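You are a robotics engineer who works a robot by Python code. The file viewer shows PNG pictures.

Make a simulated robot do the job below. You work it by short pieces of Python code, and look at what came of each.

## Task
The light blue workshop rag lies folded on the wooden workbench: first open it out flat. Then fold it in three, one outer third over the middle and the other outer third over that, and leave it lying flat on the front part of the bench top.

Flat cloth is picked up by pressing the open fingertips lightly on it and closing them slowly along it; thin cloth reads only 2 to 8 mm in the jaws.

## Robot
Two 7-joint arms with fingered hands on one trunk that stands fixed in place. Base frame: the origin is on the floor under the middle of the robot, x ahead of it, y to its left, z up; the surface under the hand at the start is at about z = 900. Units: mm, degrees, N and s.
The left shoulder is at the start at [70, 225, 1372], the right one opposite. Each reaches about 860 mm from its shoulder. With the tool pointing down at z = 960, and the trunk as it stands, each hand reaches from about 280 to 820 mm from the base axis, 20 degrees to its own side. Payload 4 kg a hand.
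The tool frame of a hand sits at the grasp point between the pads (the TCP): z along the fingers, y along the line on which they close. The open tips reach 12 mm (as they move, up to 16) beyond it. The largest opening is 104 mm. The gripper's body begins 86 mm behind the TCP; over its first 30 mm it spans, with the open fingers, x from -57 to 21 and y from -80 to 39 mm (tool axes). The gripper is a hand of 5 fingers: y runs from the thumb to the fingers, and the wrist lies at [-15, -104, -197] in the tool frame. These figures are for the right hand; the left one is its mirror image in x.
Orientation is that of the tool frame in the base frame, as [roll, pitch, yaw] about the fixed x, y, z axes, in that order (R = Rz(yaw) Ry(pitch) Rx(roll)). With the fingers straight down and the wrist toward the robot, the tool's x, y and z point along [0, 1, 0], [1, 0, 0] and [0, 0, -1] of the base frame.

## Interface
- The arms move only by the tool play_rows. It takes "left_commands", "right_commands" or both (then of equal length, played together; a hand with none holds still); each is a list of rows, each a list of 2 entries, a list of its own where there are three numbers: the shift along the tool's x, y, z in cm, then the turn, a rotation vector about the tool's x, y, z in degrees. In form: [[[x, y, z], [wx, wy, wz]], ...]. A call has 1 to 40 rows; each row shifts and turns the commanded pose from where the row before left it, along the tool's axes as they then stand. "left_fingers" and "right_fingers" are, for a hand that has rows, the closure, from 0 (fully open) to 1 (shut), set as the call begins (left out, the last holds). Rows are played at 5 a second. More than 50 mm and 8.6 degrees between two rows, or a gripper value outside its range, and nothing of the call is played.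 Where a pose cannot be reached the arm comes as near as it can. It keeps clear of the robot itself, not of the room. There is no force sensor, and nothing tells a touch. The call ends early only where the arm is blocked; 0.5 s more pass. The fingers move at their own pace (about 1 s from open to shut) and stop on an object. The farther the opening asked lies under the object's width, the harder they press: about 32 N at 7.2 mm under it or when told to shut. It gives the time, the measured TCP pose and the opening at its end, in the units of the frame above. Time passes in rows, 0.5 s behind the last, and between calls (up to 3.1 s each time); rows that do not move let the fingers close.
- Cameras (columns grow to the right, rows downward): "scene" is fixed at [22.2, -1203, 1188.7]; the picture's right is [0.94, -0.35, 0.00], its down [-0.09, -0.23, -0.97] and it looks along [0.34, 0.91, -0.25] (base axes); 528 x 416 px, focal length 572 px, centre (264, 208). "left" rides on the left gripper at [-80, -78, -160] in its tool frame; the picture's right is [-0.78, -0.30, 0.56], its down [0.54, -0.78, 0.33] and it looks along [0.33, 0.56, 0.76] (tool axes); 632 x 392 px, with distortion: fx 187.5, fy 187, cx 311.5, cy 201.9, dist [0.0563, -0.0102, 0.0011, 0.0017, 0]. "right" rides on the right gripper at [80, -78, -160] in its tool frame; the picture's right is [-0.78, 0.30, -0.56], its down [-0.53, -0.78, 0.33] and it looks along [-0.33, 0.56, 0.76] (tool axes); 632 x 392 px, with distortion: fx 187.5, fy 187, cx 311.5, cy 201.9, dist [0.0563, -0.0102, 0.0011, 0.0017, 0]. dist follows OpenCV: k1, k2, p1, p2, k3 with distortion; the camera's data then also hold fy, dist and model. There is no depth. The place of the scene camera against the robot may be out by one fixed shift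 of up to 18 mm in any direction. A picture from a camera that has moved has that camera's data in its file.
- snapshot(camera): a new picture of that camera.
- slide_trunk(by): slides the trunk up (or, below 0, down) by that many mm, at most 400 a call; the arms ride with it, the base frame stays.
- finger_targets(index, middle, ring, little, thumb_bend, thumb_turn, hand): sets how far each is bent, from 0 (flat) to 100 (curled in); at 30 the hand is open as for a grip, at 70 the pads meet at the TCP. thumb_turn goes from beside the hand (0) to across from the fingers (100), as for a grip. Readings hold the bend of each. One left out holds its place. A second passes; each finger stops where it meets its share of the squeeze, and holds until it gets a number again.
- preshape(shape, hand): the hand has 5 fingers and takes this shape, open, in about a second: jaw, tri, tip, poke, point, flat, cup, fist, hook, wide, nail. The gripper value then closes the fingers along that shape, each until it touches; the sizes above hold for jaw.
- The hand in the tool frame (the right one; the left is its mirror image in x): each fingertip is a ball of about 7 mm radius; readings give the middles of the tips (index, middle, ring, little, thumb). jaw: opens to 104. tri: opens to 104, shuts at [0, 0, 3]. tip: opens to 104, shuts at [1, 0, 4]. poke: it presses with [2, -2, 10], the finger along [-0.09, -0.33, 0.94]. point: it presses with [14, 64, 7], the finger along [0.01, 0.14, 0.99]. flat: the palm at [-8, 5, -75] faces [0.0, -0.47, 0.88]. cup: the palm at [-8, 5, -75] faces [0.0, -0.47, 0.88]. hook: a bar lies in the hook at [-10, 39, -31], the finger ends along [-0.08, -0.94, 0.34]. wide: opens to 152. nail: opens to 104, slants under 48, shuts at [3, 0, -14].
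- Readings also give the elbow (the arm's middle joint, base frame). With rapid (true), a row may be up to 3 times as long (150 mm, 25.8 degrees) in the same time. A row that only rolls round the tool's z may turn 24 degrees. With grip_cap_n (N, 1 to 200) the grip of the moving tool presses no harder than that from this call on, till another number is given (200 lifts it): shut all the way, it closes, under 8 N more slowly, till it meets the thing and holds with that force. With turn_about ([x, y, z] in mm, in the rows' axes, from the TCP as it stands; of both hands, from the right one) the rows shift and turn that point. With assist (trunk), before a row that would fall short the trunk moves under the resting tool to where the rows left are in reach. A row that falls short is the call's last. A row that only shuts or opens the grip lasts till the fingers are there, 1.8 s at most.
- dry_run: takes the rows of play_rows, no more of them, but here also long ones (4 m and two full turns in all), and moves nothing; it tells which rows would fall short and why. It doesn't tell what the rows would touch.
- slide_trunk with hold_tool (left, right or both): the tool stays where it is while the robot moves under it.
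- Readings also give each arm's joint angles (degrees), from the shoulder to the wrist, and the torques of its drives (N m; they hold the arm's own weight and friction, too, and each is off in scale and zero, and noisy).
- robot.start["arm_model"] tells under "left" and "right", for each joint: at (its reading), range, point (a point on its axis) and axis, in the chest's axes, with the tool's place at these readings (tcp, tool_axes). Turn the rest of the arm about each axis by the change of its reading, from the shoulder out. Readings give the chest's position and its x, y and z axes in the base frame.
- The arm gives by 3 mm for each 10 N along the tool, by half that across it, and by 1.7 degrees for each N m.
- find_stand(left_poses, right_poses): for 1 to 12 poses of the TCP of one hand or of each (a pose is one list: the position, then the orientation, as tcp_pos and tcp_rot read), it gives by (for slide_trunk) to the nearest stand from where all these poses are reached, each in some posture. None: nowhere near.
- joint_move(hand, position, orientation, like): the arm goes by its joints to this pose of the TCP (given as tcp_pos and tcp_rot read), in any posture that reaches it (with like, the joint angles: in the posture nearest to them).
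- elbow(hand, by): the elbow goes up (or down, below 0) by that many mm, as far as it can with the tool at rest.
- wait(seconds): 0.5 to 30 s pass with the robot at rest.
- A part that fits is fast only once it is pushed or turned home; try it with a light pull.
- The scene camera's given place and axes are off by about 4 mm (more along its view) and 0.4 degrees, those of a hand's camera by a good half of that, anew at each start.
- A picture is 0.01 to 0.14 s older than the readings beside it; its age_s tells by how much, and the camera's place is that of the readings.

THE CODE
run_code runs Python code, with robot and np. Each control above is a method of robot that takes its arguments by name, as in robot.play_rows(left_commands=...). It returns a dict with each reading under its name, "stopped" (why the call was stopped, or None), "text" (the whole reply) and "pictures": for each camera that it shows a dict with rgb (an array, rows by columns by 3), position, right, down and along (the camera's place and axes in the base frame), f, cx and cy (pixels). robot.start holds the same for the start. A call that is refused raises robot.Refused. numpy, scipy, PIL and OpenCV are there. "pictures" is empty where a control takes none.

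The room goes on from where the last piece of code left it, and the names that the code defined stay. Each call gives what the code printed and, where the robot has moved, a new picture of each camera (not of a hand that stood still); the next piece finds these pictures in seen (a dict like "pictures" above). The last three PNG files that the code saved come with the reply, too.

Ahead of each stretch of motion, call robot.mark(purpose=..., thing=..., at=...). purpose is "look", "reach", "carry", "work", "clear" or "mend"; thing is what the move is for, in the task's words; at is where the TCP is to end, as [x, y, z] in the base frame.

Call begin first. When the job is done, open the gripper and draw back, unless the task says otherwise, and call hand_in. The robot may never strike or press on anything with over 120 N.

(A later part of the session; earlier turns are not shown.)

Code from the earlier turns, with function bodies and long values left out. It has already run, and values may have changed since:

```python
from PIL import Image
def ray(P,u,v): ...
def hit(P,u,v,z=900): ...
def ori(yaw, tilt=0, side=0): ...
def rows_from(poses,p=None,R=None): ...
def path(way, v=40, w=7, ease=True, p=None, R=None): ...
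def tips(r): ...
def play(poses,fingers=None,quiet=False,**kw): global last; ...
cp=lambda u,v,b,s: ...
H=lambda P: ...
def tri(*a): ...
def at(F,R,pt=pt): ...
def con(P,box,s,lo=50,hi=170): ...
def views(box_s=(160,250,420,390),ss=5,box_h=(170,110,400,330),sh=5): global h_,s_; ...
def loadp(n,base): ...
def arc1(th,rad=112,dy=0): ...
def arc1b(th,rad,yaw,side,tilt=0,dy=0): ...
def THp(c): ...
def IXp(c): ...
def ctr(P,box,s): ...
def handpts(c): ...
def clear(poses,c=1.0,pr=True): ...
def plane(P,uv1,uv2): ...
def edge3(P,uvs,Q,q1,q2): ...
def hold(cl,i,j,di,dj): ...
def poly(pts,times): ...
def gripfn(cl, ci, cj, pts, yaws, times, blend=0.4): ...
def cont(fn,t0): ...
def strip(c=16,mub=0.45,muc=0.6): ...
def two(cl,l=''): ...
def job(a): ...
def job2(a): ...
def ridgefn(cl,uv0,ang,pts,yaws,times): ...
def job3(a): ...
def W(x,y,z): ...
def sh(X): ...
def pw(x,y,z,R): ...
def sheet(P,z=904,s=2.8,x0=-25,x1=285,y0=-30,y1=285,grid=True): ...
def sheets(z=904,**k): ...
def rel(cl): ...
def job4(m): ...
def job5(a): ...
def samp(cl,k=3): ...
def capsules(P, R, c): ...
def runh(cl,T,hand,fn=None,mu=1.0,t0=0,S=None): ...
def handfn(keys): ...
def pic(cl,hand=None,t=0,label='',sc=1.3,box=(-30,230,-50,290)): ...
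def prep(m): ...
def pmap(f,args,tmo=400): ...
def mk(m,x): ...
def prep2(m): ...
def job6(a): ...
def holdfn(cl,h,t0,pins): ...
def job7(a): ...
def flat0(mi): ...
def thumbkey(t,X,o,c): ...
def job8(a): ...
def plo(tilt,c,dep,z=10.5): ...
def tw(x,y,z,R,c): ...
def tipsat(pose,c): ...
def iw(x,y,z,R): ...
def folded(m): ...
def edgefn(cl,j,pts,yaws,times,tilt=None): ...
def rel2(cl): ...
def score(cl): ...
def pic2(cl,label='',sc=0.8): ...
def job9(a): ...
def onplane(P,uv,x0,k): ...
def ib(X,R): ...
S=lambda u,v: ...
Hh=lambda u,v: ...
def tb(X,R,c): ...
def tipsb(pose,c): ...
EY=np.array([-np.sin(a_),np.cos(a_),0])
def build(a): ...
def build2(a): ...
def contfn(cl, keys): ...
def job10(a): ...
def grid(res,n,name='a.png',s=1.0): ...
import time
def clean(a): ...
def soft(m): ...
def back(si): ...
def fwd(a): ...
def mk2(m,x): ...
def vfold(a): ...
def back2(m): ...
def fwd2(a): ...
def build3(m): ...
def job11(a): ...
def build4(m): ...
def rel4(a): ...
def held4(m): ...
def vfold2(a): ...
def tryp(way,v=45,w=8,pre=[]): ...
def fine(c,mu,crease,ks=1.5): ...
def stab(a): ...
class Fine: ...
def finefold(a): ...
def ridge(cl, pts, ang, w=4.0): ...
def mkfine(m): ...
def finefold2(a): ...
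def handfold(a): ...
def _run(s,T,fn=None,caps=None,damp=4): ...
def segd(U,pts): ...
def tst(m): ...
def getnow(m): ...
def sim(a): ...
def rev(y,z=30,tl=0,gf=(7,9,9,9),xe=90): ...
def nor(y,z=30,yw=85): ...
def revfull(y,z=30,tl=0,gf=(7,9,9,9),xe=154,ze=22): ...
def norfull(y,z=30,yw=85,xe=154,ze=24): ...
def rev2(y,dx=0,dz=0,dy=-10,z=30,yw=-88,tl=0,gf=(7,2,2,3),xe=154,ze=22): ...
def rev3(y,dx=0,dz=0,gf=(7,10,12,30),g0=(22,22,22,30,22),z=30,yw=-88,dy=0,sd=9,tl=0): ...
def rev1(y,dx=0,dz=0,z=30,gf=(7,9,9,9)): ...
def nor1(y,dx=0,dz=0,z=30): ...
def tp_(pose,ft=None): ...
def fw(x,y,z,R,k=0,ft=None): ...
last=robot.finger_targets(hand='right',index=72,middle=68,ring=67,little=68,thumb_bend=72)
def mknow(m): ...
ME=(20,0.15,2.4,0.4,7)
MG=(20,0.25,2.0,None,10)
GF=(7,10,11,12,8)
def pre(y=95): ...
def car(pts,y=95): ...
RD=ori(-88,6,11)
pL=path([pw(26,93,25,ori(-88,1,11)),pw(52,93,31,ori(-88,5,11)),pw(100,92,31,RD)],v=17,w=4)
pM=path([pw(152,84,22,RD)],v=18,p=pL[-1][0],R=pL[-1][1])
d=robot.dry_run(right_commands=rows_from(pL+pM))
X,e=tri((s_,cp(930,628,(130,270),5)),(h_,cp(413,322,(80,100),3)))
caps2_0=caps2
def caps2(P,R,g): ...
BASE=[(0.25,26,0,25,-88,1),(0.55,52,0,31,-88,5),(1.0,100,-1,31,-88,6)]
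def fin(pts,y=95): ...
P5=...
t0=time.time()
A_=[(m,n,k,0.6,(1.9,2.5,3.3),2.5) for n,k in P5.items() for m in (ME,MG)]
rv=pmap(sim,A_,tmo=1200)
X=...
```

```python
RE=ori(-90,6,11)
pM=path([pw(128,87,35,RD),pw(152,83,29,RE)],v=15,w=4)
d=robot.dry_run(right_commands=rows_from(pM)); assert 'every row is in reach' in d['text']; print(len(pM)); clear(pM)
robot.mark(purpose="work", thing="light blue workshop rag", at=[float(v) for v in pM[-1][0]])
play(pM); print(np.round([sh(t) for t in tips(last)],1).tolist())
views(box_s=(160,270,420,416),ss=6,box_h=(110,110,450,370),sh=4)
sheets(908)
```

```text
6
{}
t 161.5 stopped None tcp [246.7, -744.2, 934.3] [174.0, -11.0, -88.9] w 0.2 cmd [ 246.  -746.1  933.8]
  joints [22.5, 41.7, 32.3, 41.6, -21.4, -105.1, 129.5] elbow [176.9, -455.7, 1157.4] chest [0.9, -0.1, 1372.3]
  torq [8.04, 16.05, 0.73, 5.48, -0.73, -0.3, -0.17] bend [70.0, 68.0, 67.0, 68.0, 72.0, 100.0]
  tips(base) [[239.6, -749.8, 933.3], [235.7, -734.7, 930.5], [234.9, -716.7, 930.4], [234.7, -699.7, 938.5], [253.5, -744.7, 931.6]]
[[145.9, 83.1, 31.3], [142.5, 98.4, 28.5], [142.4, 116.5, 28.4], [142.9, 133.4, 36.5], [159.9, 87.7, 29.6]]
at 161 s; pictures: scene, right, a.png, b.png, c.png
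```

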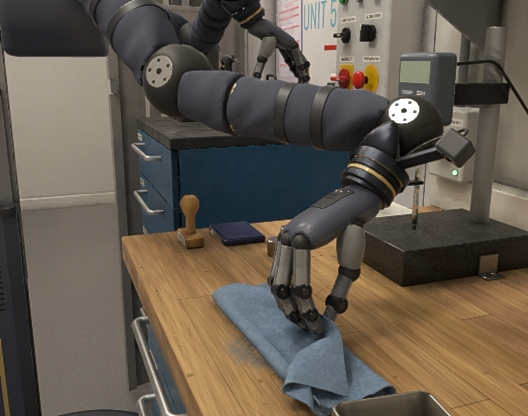

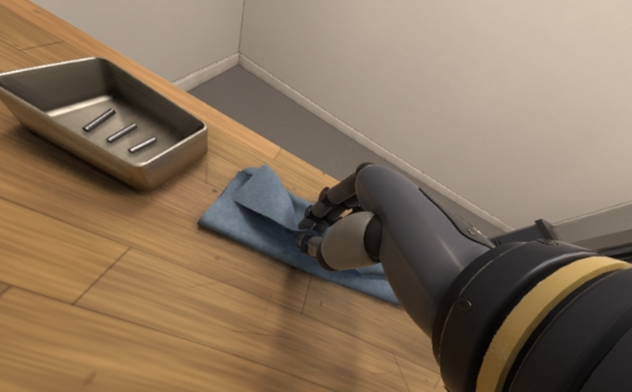

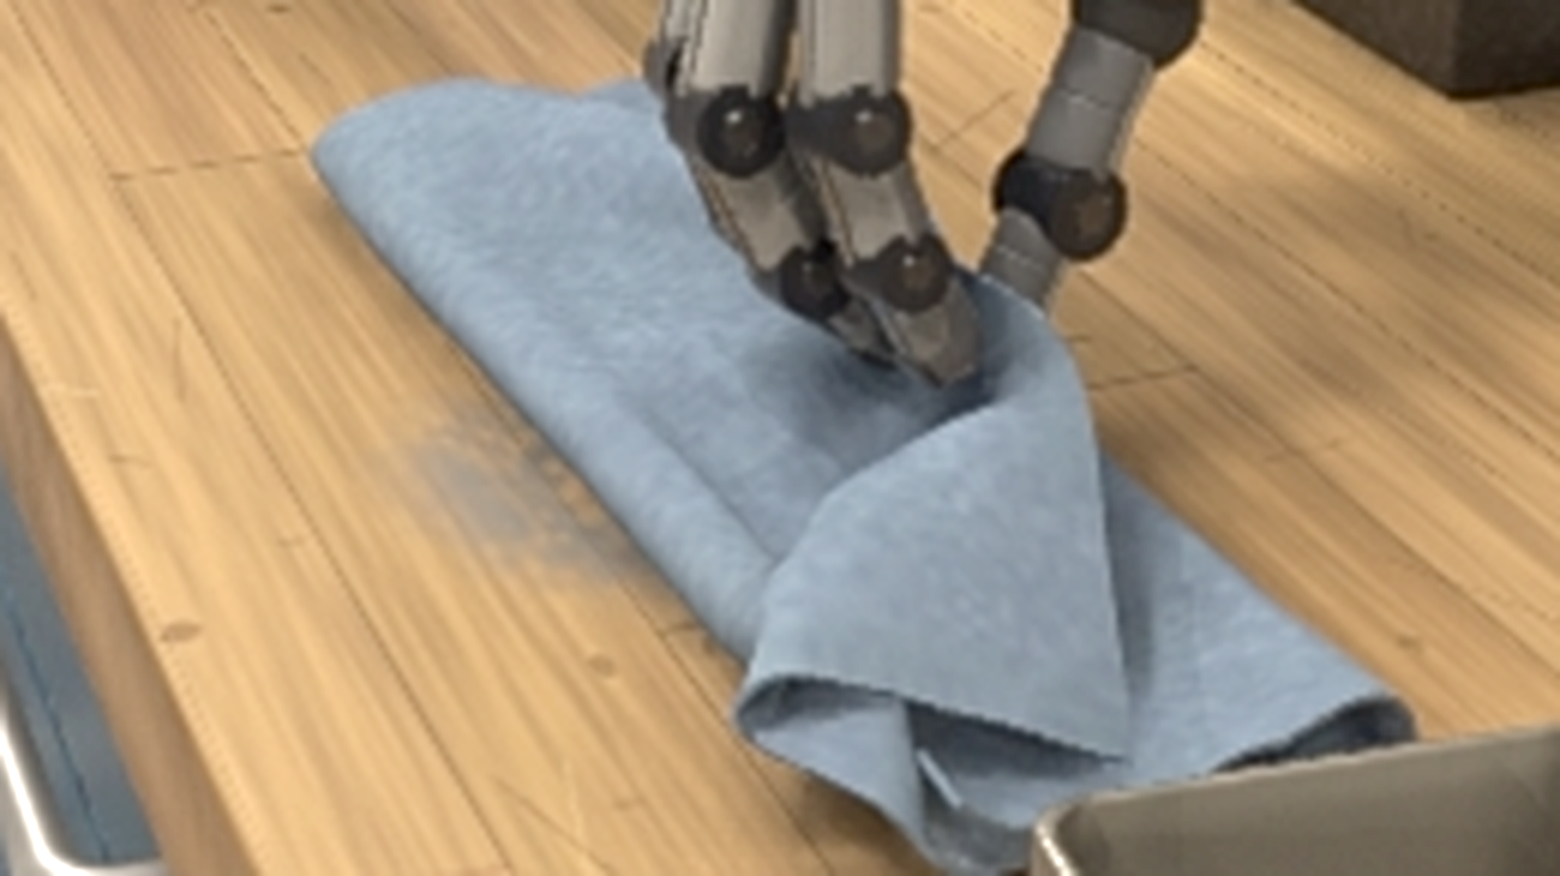

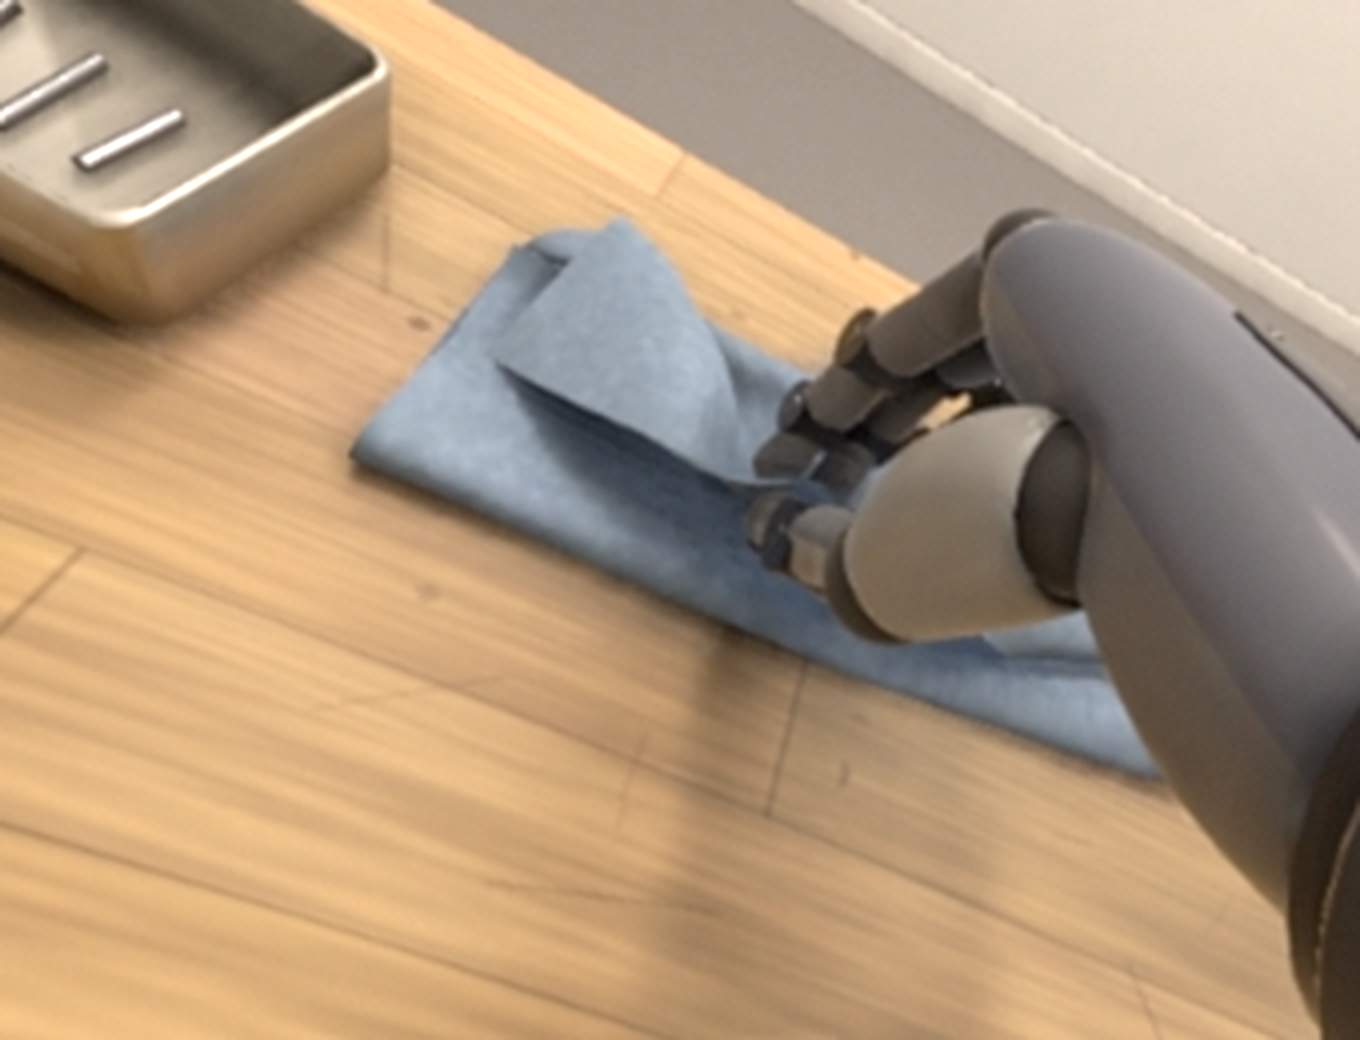

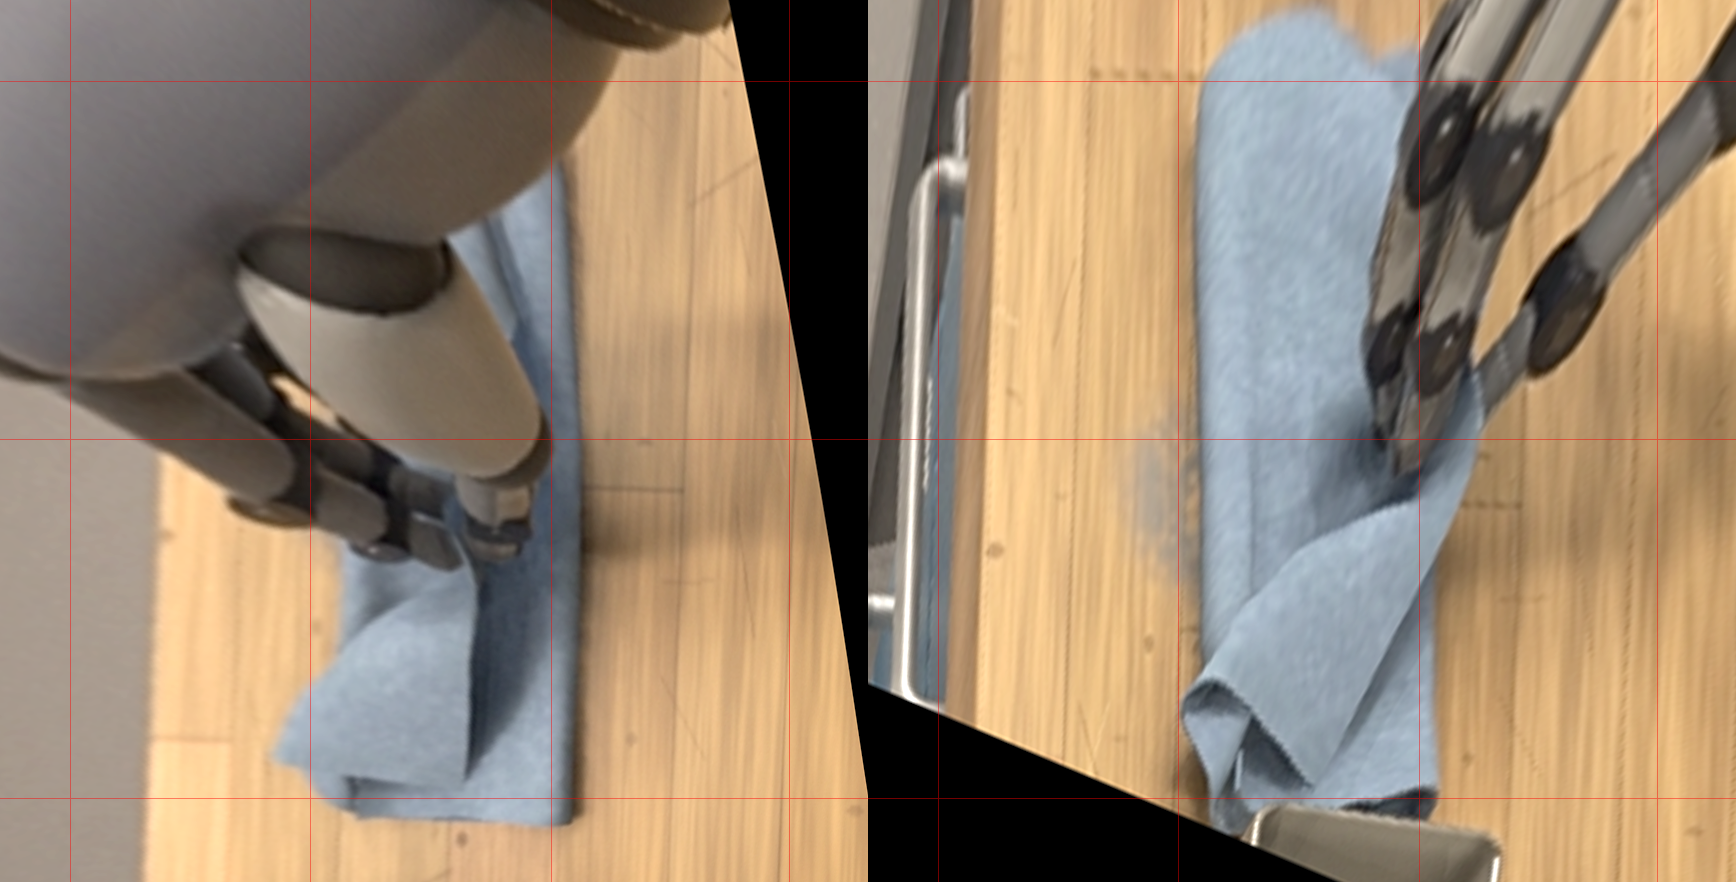

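```python
bs=(160,270); bh=(110,110)
X,e=tri((s_,cp(1128,760,bs,6)),(h_,cp(497,360,bh,4))); print('C',sh(X).round(1),e)
es=[cp(*q,bs,6) for q in [(1128,760),(1010,725),(900,695),(840,680),(790,675),(755,688),(738,715),(755,745),(800,770),(880,810),(930,865),(970,880)]]
esd=np.vstack([np.linspace(es[i],es[i+1],12) for i in range(len(es)-1)])
for q in [(540,305),(575,262),(605,228),(622,217),(590,232),(555,232),(530,243),(515,248)]:
    q=cp(*q,bh,4); c=[tri((s_,u),(h_,q)) for u in esd]; e=np.array([r[1][0]+r[1][1] for r in c])
    ks=sorted([k for k in range(1,len(e)-1) if e[k]<=e[k-1] and e[k]<=e[k+1]],key=lambda k:e[k])
    print([(sh(c[k][0]).round().tolist(),round(float(e[k]),1)) for k in ks][:2])
for q in [(312,152),(400,92),(470,78),(560,95),(640,80)]:
    o,d=ray(s_,*cp(*q,bs,6)); print(q,[sh(o+d*((W(88,y,0)-o)@EY)/(d@EY)).round().tolist() for y in (245,)])
for q in [(400,270),(550,440),(700,610),(745,660)]: print([sh(hit(s_,*cp(*q,bs,6),z=z)).round().tolist() for z in (908,912)])
Image.fromarray(con(h_,(320,235,420,315),10,40,160)).save('a.png')
Image.fromarray(con(s_,(270,335,400,416),10,40,175)).save('b.png')
Image.fromarray(con(h_,(190,150,330,260),9,50,175)).save('c.png')
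```

```text
C [137.2   6.4   3. ] [1.4, 1.4]
[([109.0, 5.0, -7.0], 0.0), ([121.0, 9.0, 11.0], 0.6)]
[([107.0, 11.0, 17.0], 0.4), ([97.0, 9.0, 5.0], 0.6)]
[([95.0, 14.0, 22.0], 0.2), ([86.0, 12.0, 12.0], 0.2)]
[([81.0, 15.0, 15.0], 0.0), ([88.0, 16.0, 23.0], 0.2)]
[([98.0, 11.0, 22.0], 0.2), ([89.0, 9.0, 11.0], 0.2)]
[([105.0, 3.0, 22.0], 0.2), ([94.0, 0.0, 9.0], 0.2)]
[([111.0, -1.0, 20.0], 0.4), ([98.0, -5.0, 4.0], 0.4)]
[([114.0, -4.0, 20.0], 0.2), ([101.0, -8.0, 3.0], 0.2)]
(312, 152) [[91.0, 245.0, 11.0]]
(400, 92) [[110.0, 245.0, 21.0]]
(470, 78) [[125.0, 245.0, 22.0]]
(560, 95) [[144.0, 245.0, 15.0]]
(640, 80) [[162.0, 245.0, 15.0]]
[[93.0, 197.0, 6.0], [90.0, 188.0, 10.0]]
[[94.0, 124.0, 6.0], [91.0, 116.0, 10.0]]
[[95.0, 64.0, 6.0], [92.0, 58.0, 10.0]]
[[95.0, 49.0, 6.0], [92.0, 43.0, 10.0]]
at 161 s; pictures: a.png, b.png, c.png
```

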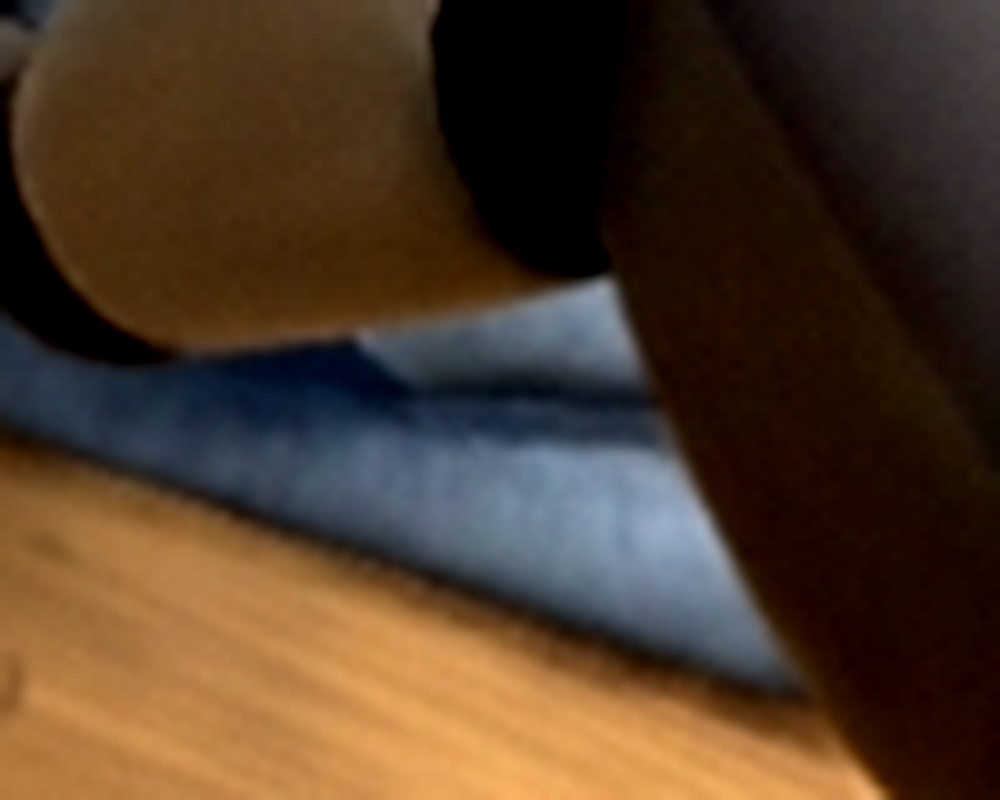

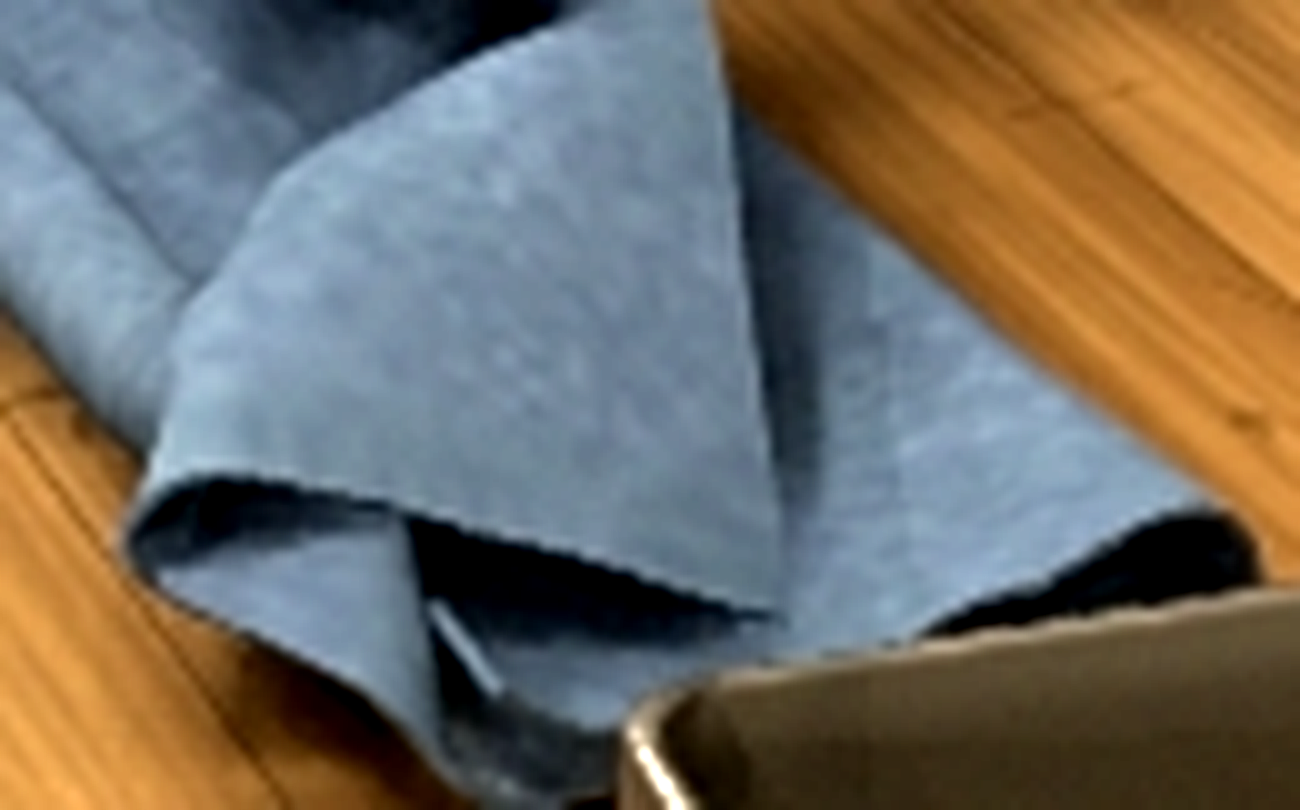

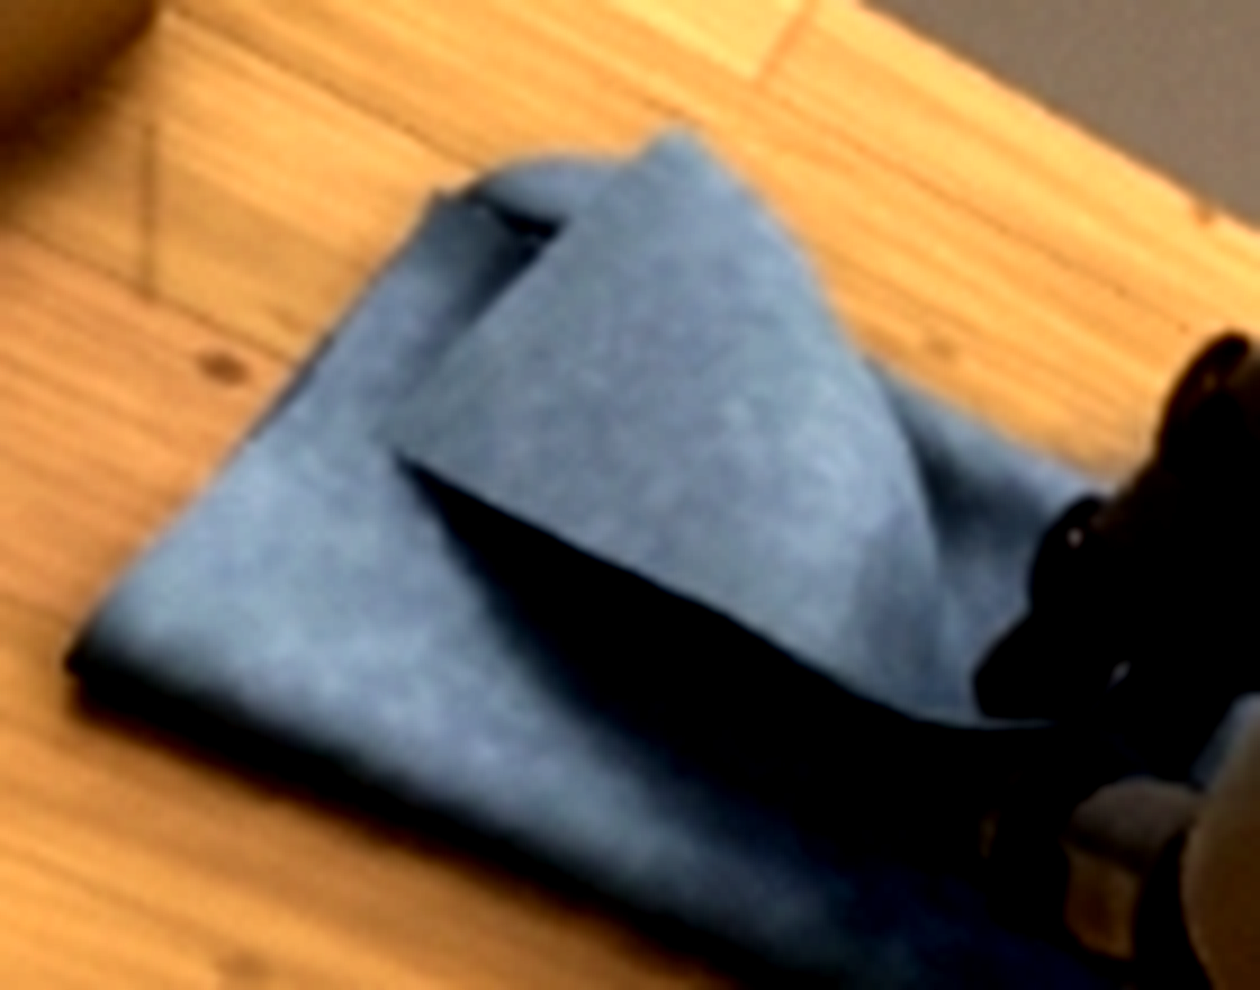

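```python
RF=ori(-85,8,11)
pN=path([pw(159,82,27,ori(-87,7,11)),pw(163,81,21,RF)],v=7,w=4,ease=False)
d=robot.dry_run(right_commands=rows_from(pN)); assert 'every row is in reach' in d['text']; print(len(pN)); clear(pN)
robot.mark(purpose="work", thing="light blue workshop rag", at=[float(v) for v in pN[-1][0]])
play(pN); print(np.round([sh(t) for t in tips(last)],1).tolist())
views(box_s=(190,270,420,416),ss=6,box_h=(150,130,430,340),sh=5)
sheets(908)
```

```text
3
{}
t 162.3 stopped None tcp [257.2, -745.6, 925.5] [172.0, -10.6, -83.7] w 0.2 cmd [ 256.9 -747.7  925.8]
  joints [24.2, 41.4, 29.0, 38.7, -22.5, -102.1, 127.7] elbow [187.5, -447.6, 1159.9] chest [0.8, -0.2, 1372.3]
  torq [8.63, 14.83, 0.54, 5.49, -0.85, -0.31, -0.16] bend [70.0, 68.0, 67.0, 68.0, 72.0, 100.0]
  tips(base) [[250.5, -751.8, 924.7], [245.3, -737.0, 922.1], [243.0, -719.1, 922.2], [241.7, -702.3, 930.4], [263.9, -745.5, 922.5]]
[[156.7, 80.7, 22.7], [152.1, 95.7, 20.1], [150.4, 113.7, 20.2], [149.8, 130.6, 28.4], [170.3, 86.5, 20.5]]
at 162 s; pictures: scene, right, a.png, b.png, c.png
```

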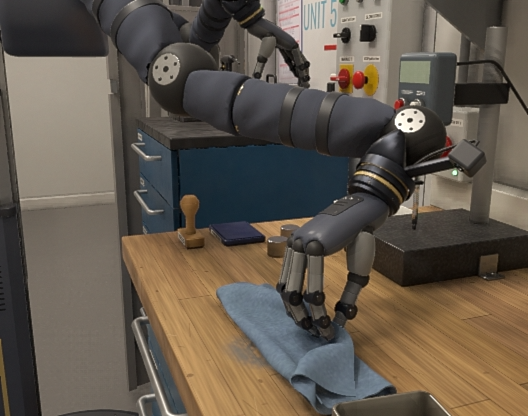

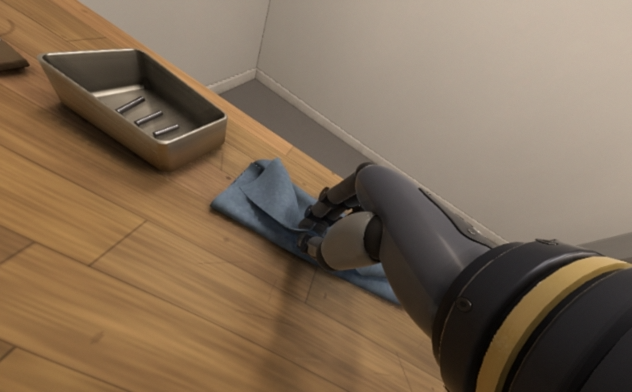

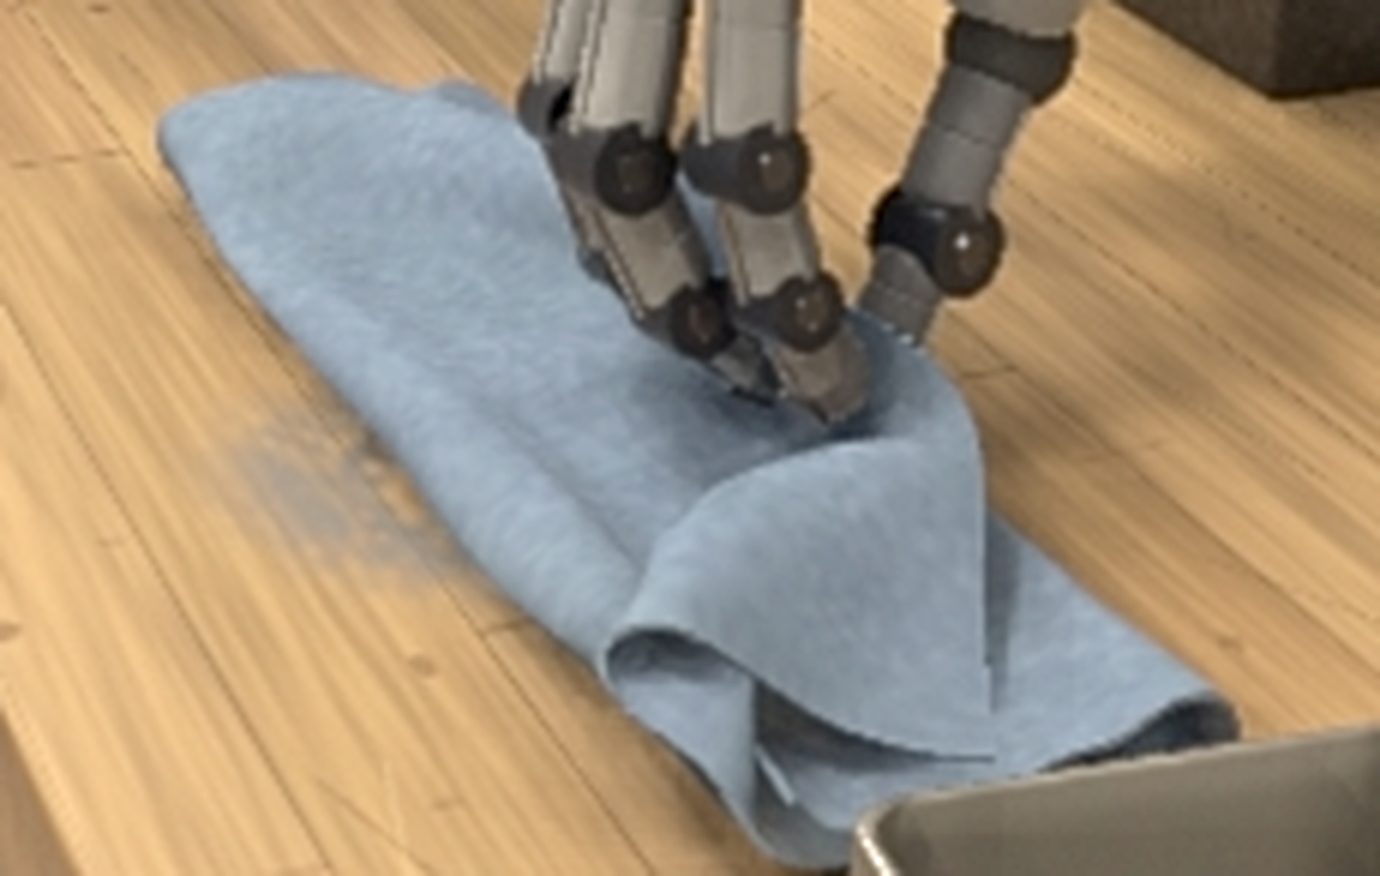

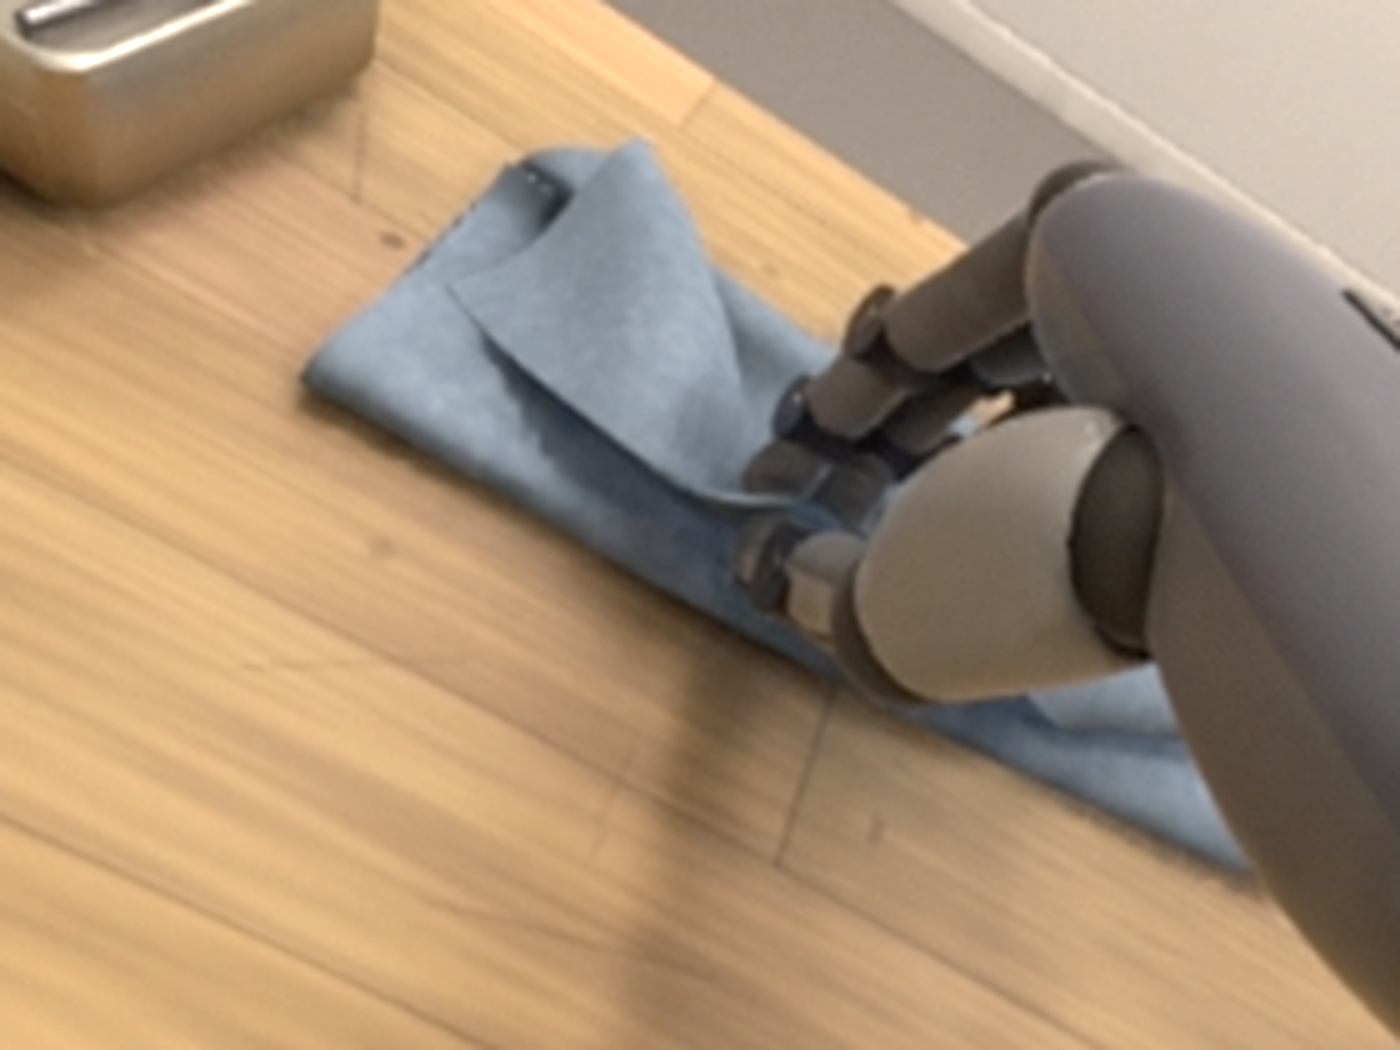

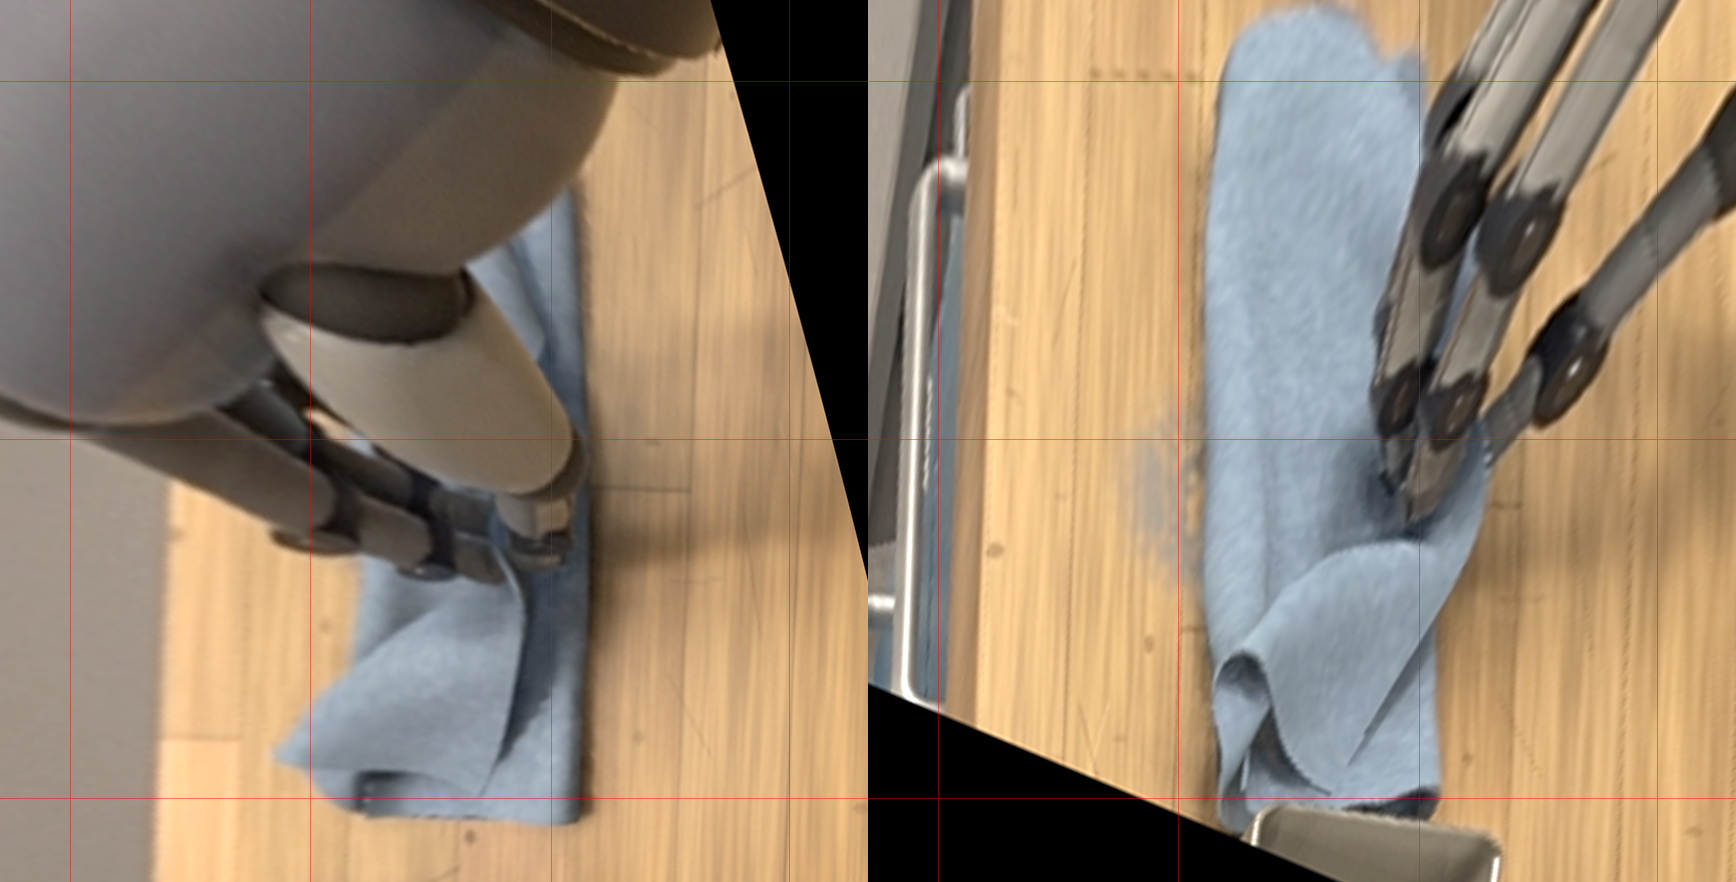

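```python
RG=ori(-88,-8,11)
pO=path([pw(169,81,27,RF),pw(168,76,50,ori(-86,3,11)),pw(135,40,68,RG)],v=22,w=6)
d=robot.dry_run(right_commands=rows_from(pO)); assert 'every row is in reach' in d['text']; print(len(pO)); clear(pO,0.7)
robot.mark(purpose="clear", thing="light blue workshop rag", at=[float(v) for v in pO[-1][0]])
play(pO,fingers=0.72); print(np.round([sh(t) for t in tips(last)],1).tolist())
views(box_s=(190,270,420,416),ss=6,box_h=(170,150,450,380),sh=5)
sheets(908)
```

```text
6
{}
t 163.9 stopped None tcp [230.5, -787.3, 972.6] [-171.9, -10.7, -89.5] w 31.0 cmd [ 229.8 -789.8  972.8]
  joints [14.2, 46.0, 44.2, 51.7, -11.1, -102.5, 121.2] elbow [134.4, -471.1, 1163.9] chest [0.7, -0.3, 1372.5]
  torq [5.41, 17.53, 1.17, 6.02, -0.65, -0.15, -0.15] bend [59.0, 59.0, 59.0, 59.0, 57.0, 100.0]
  tips(base) [[210.1, -794.5, 966.6], [209.4, -778.5, 963.3], [207.9, -760.9, 964.1], [205.2, -743.9, 973.2], [253.6, -787.5, 972.1]]
[[114.7, 39.6, 64.6], [114.6, 55.6, 61.3], [113.8, 73.3, 62.1], [111.8, 90.4, 71.2], [158.5, 45.0, 70.1]]
at 164 s; pictures: scene, right, a.png, b.png, c.png
```

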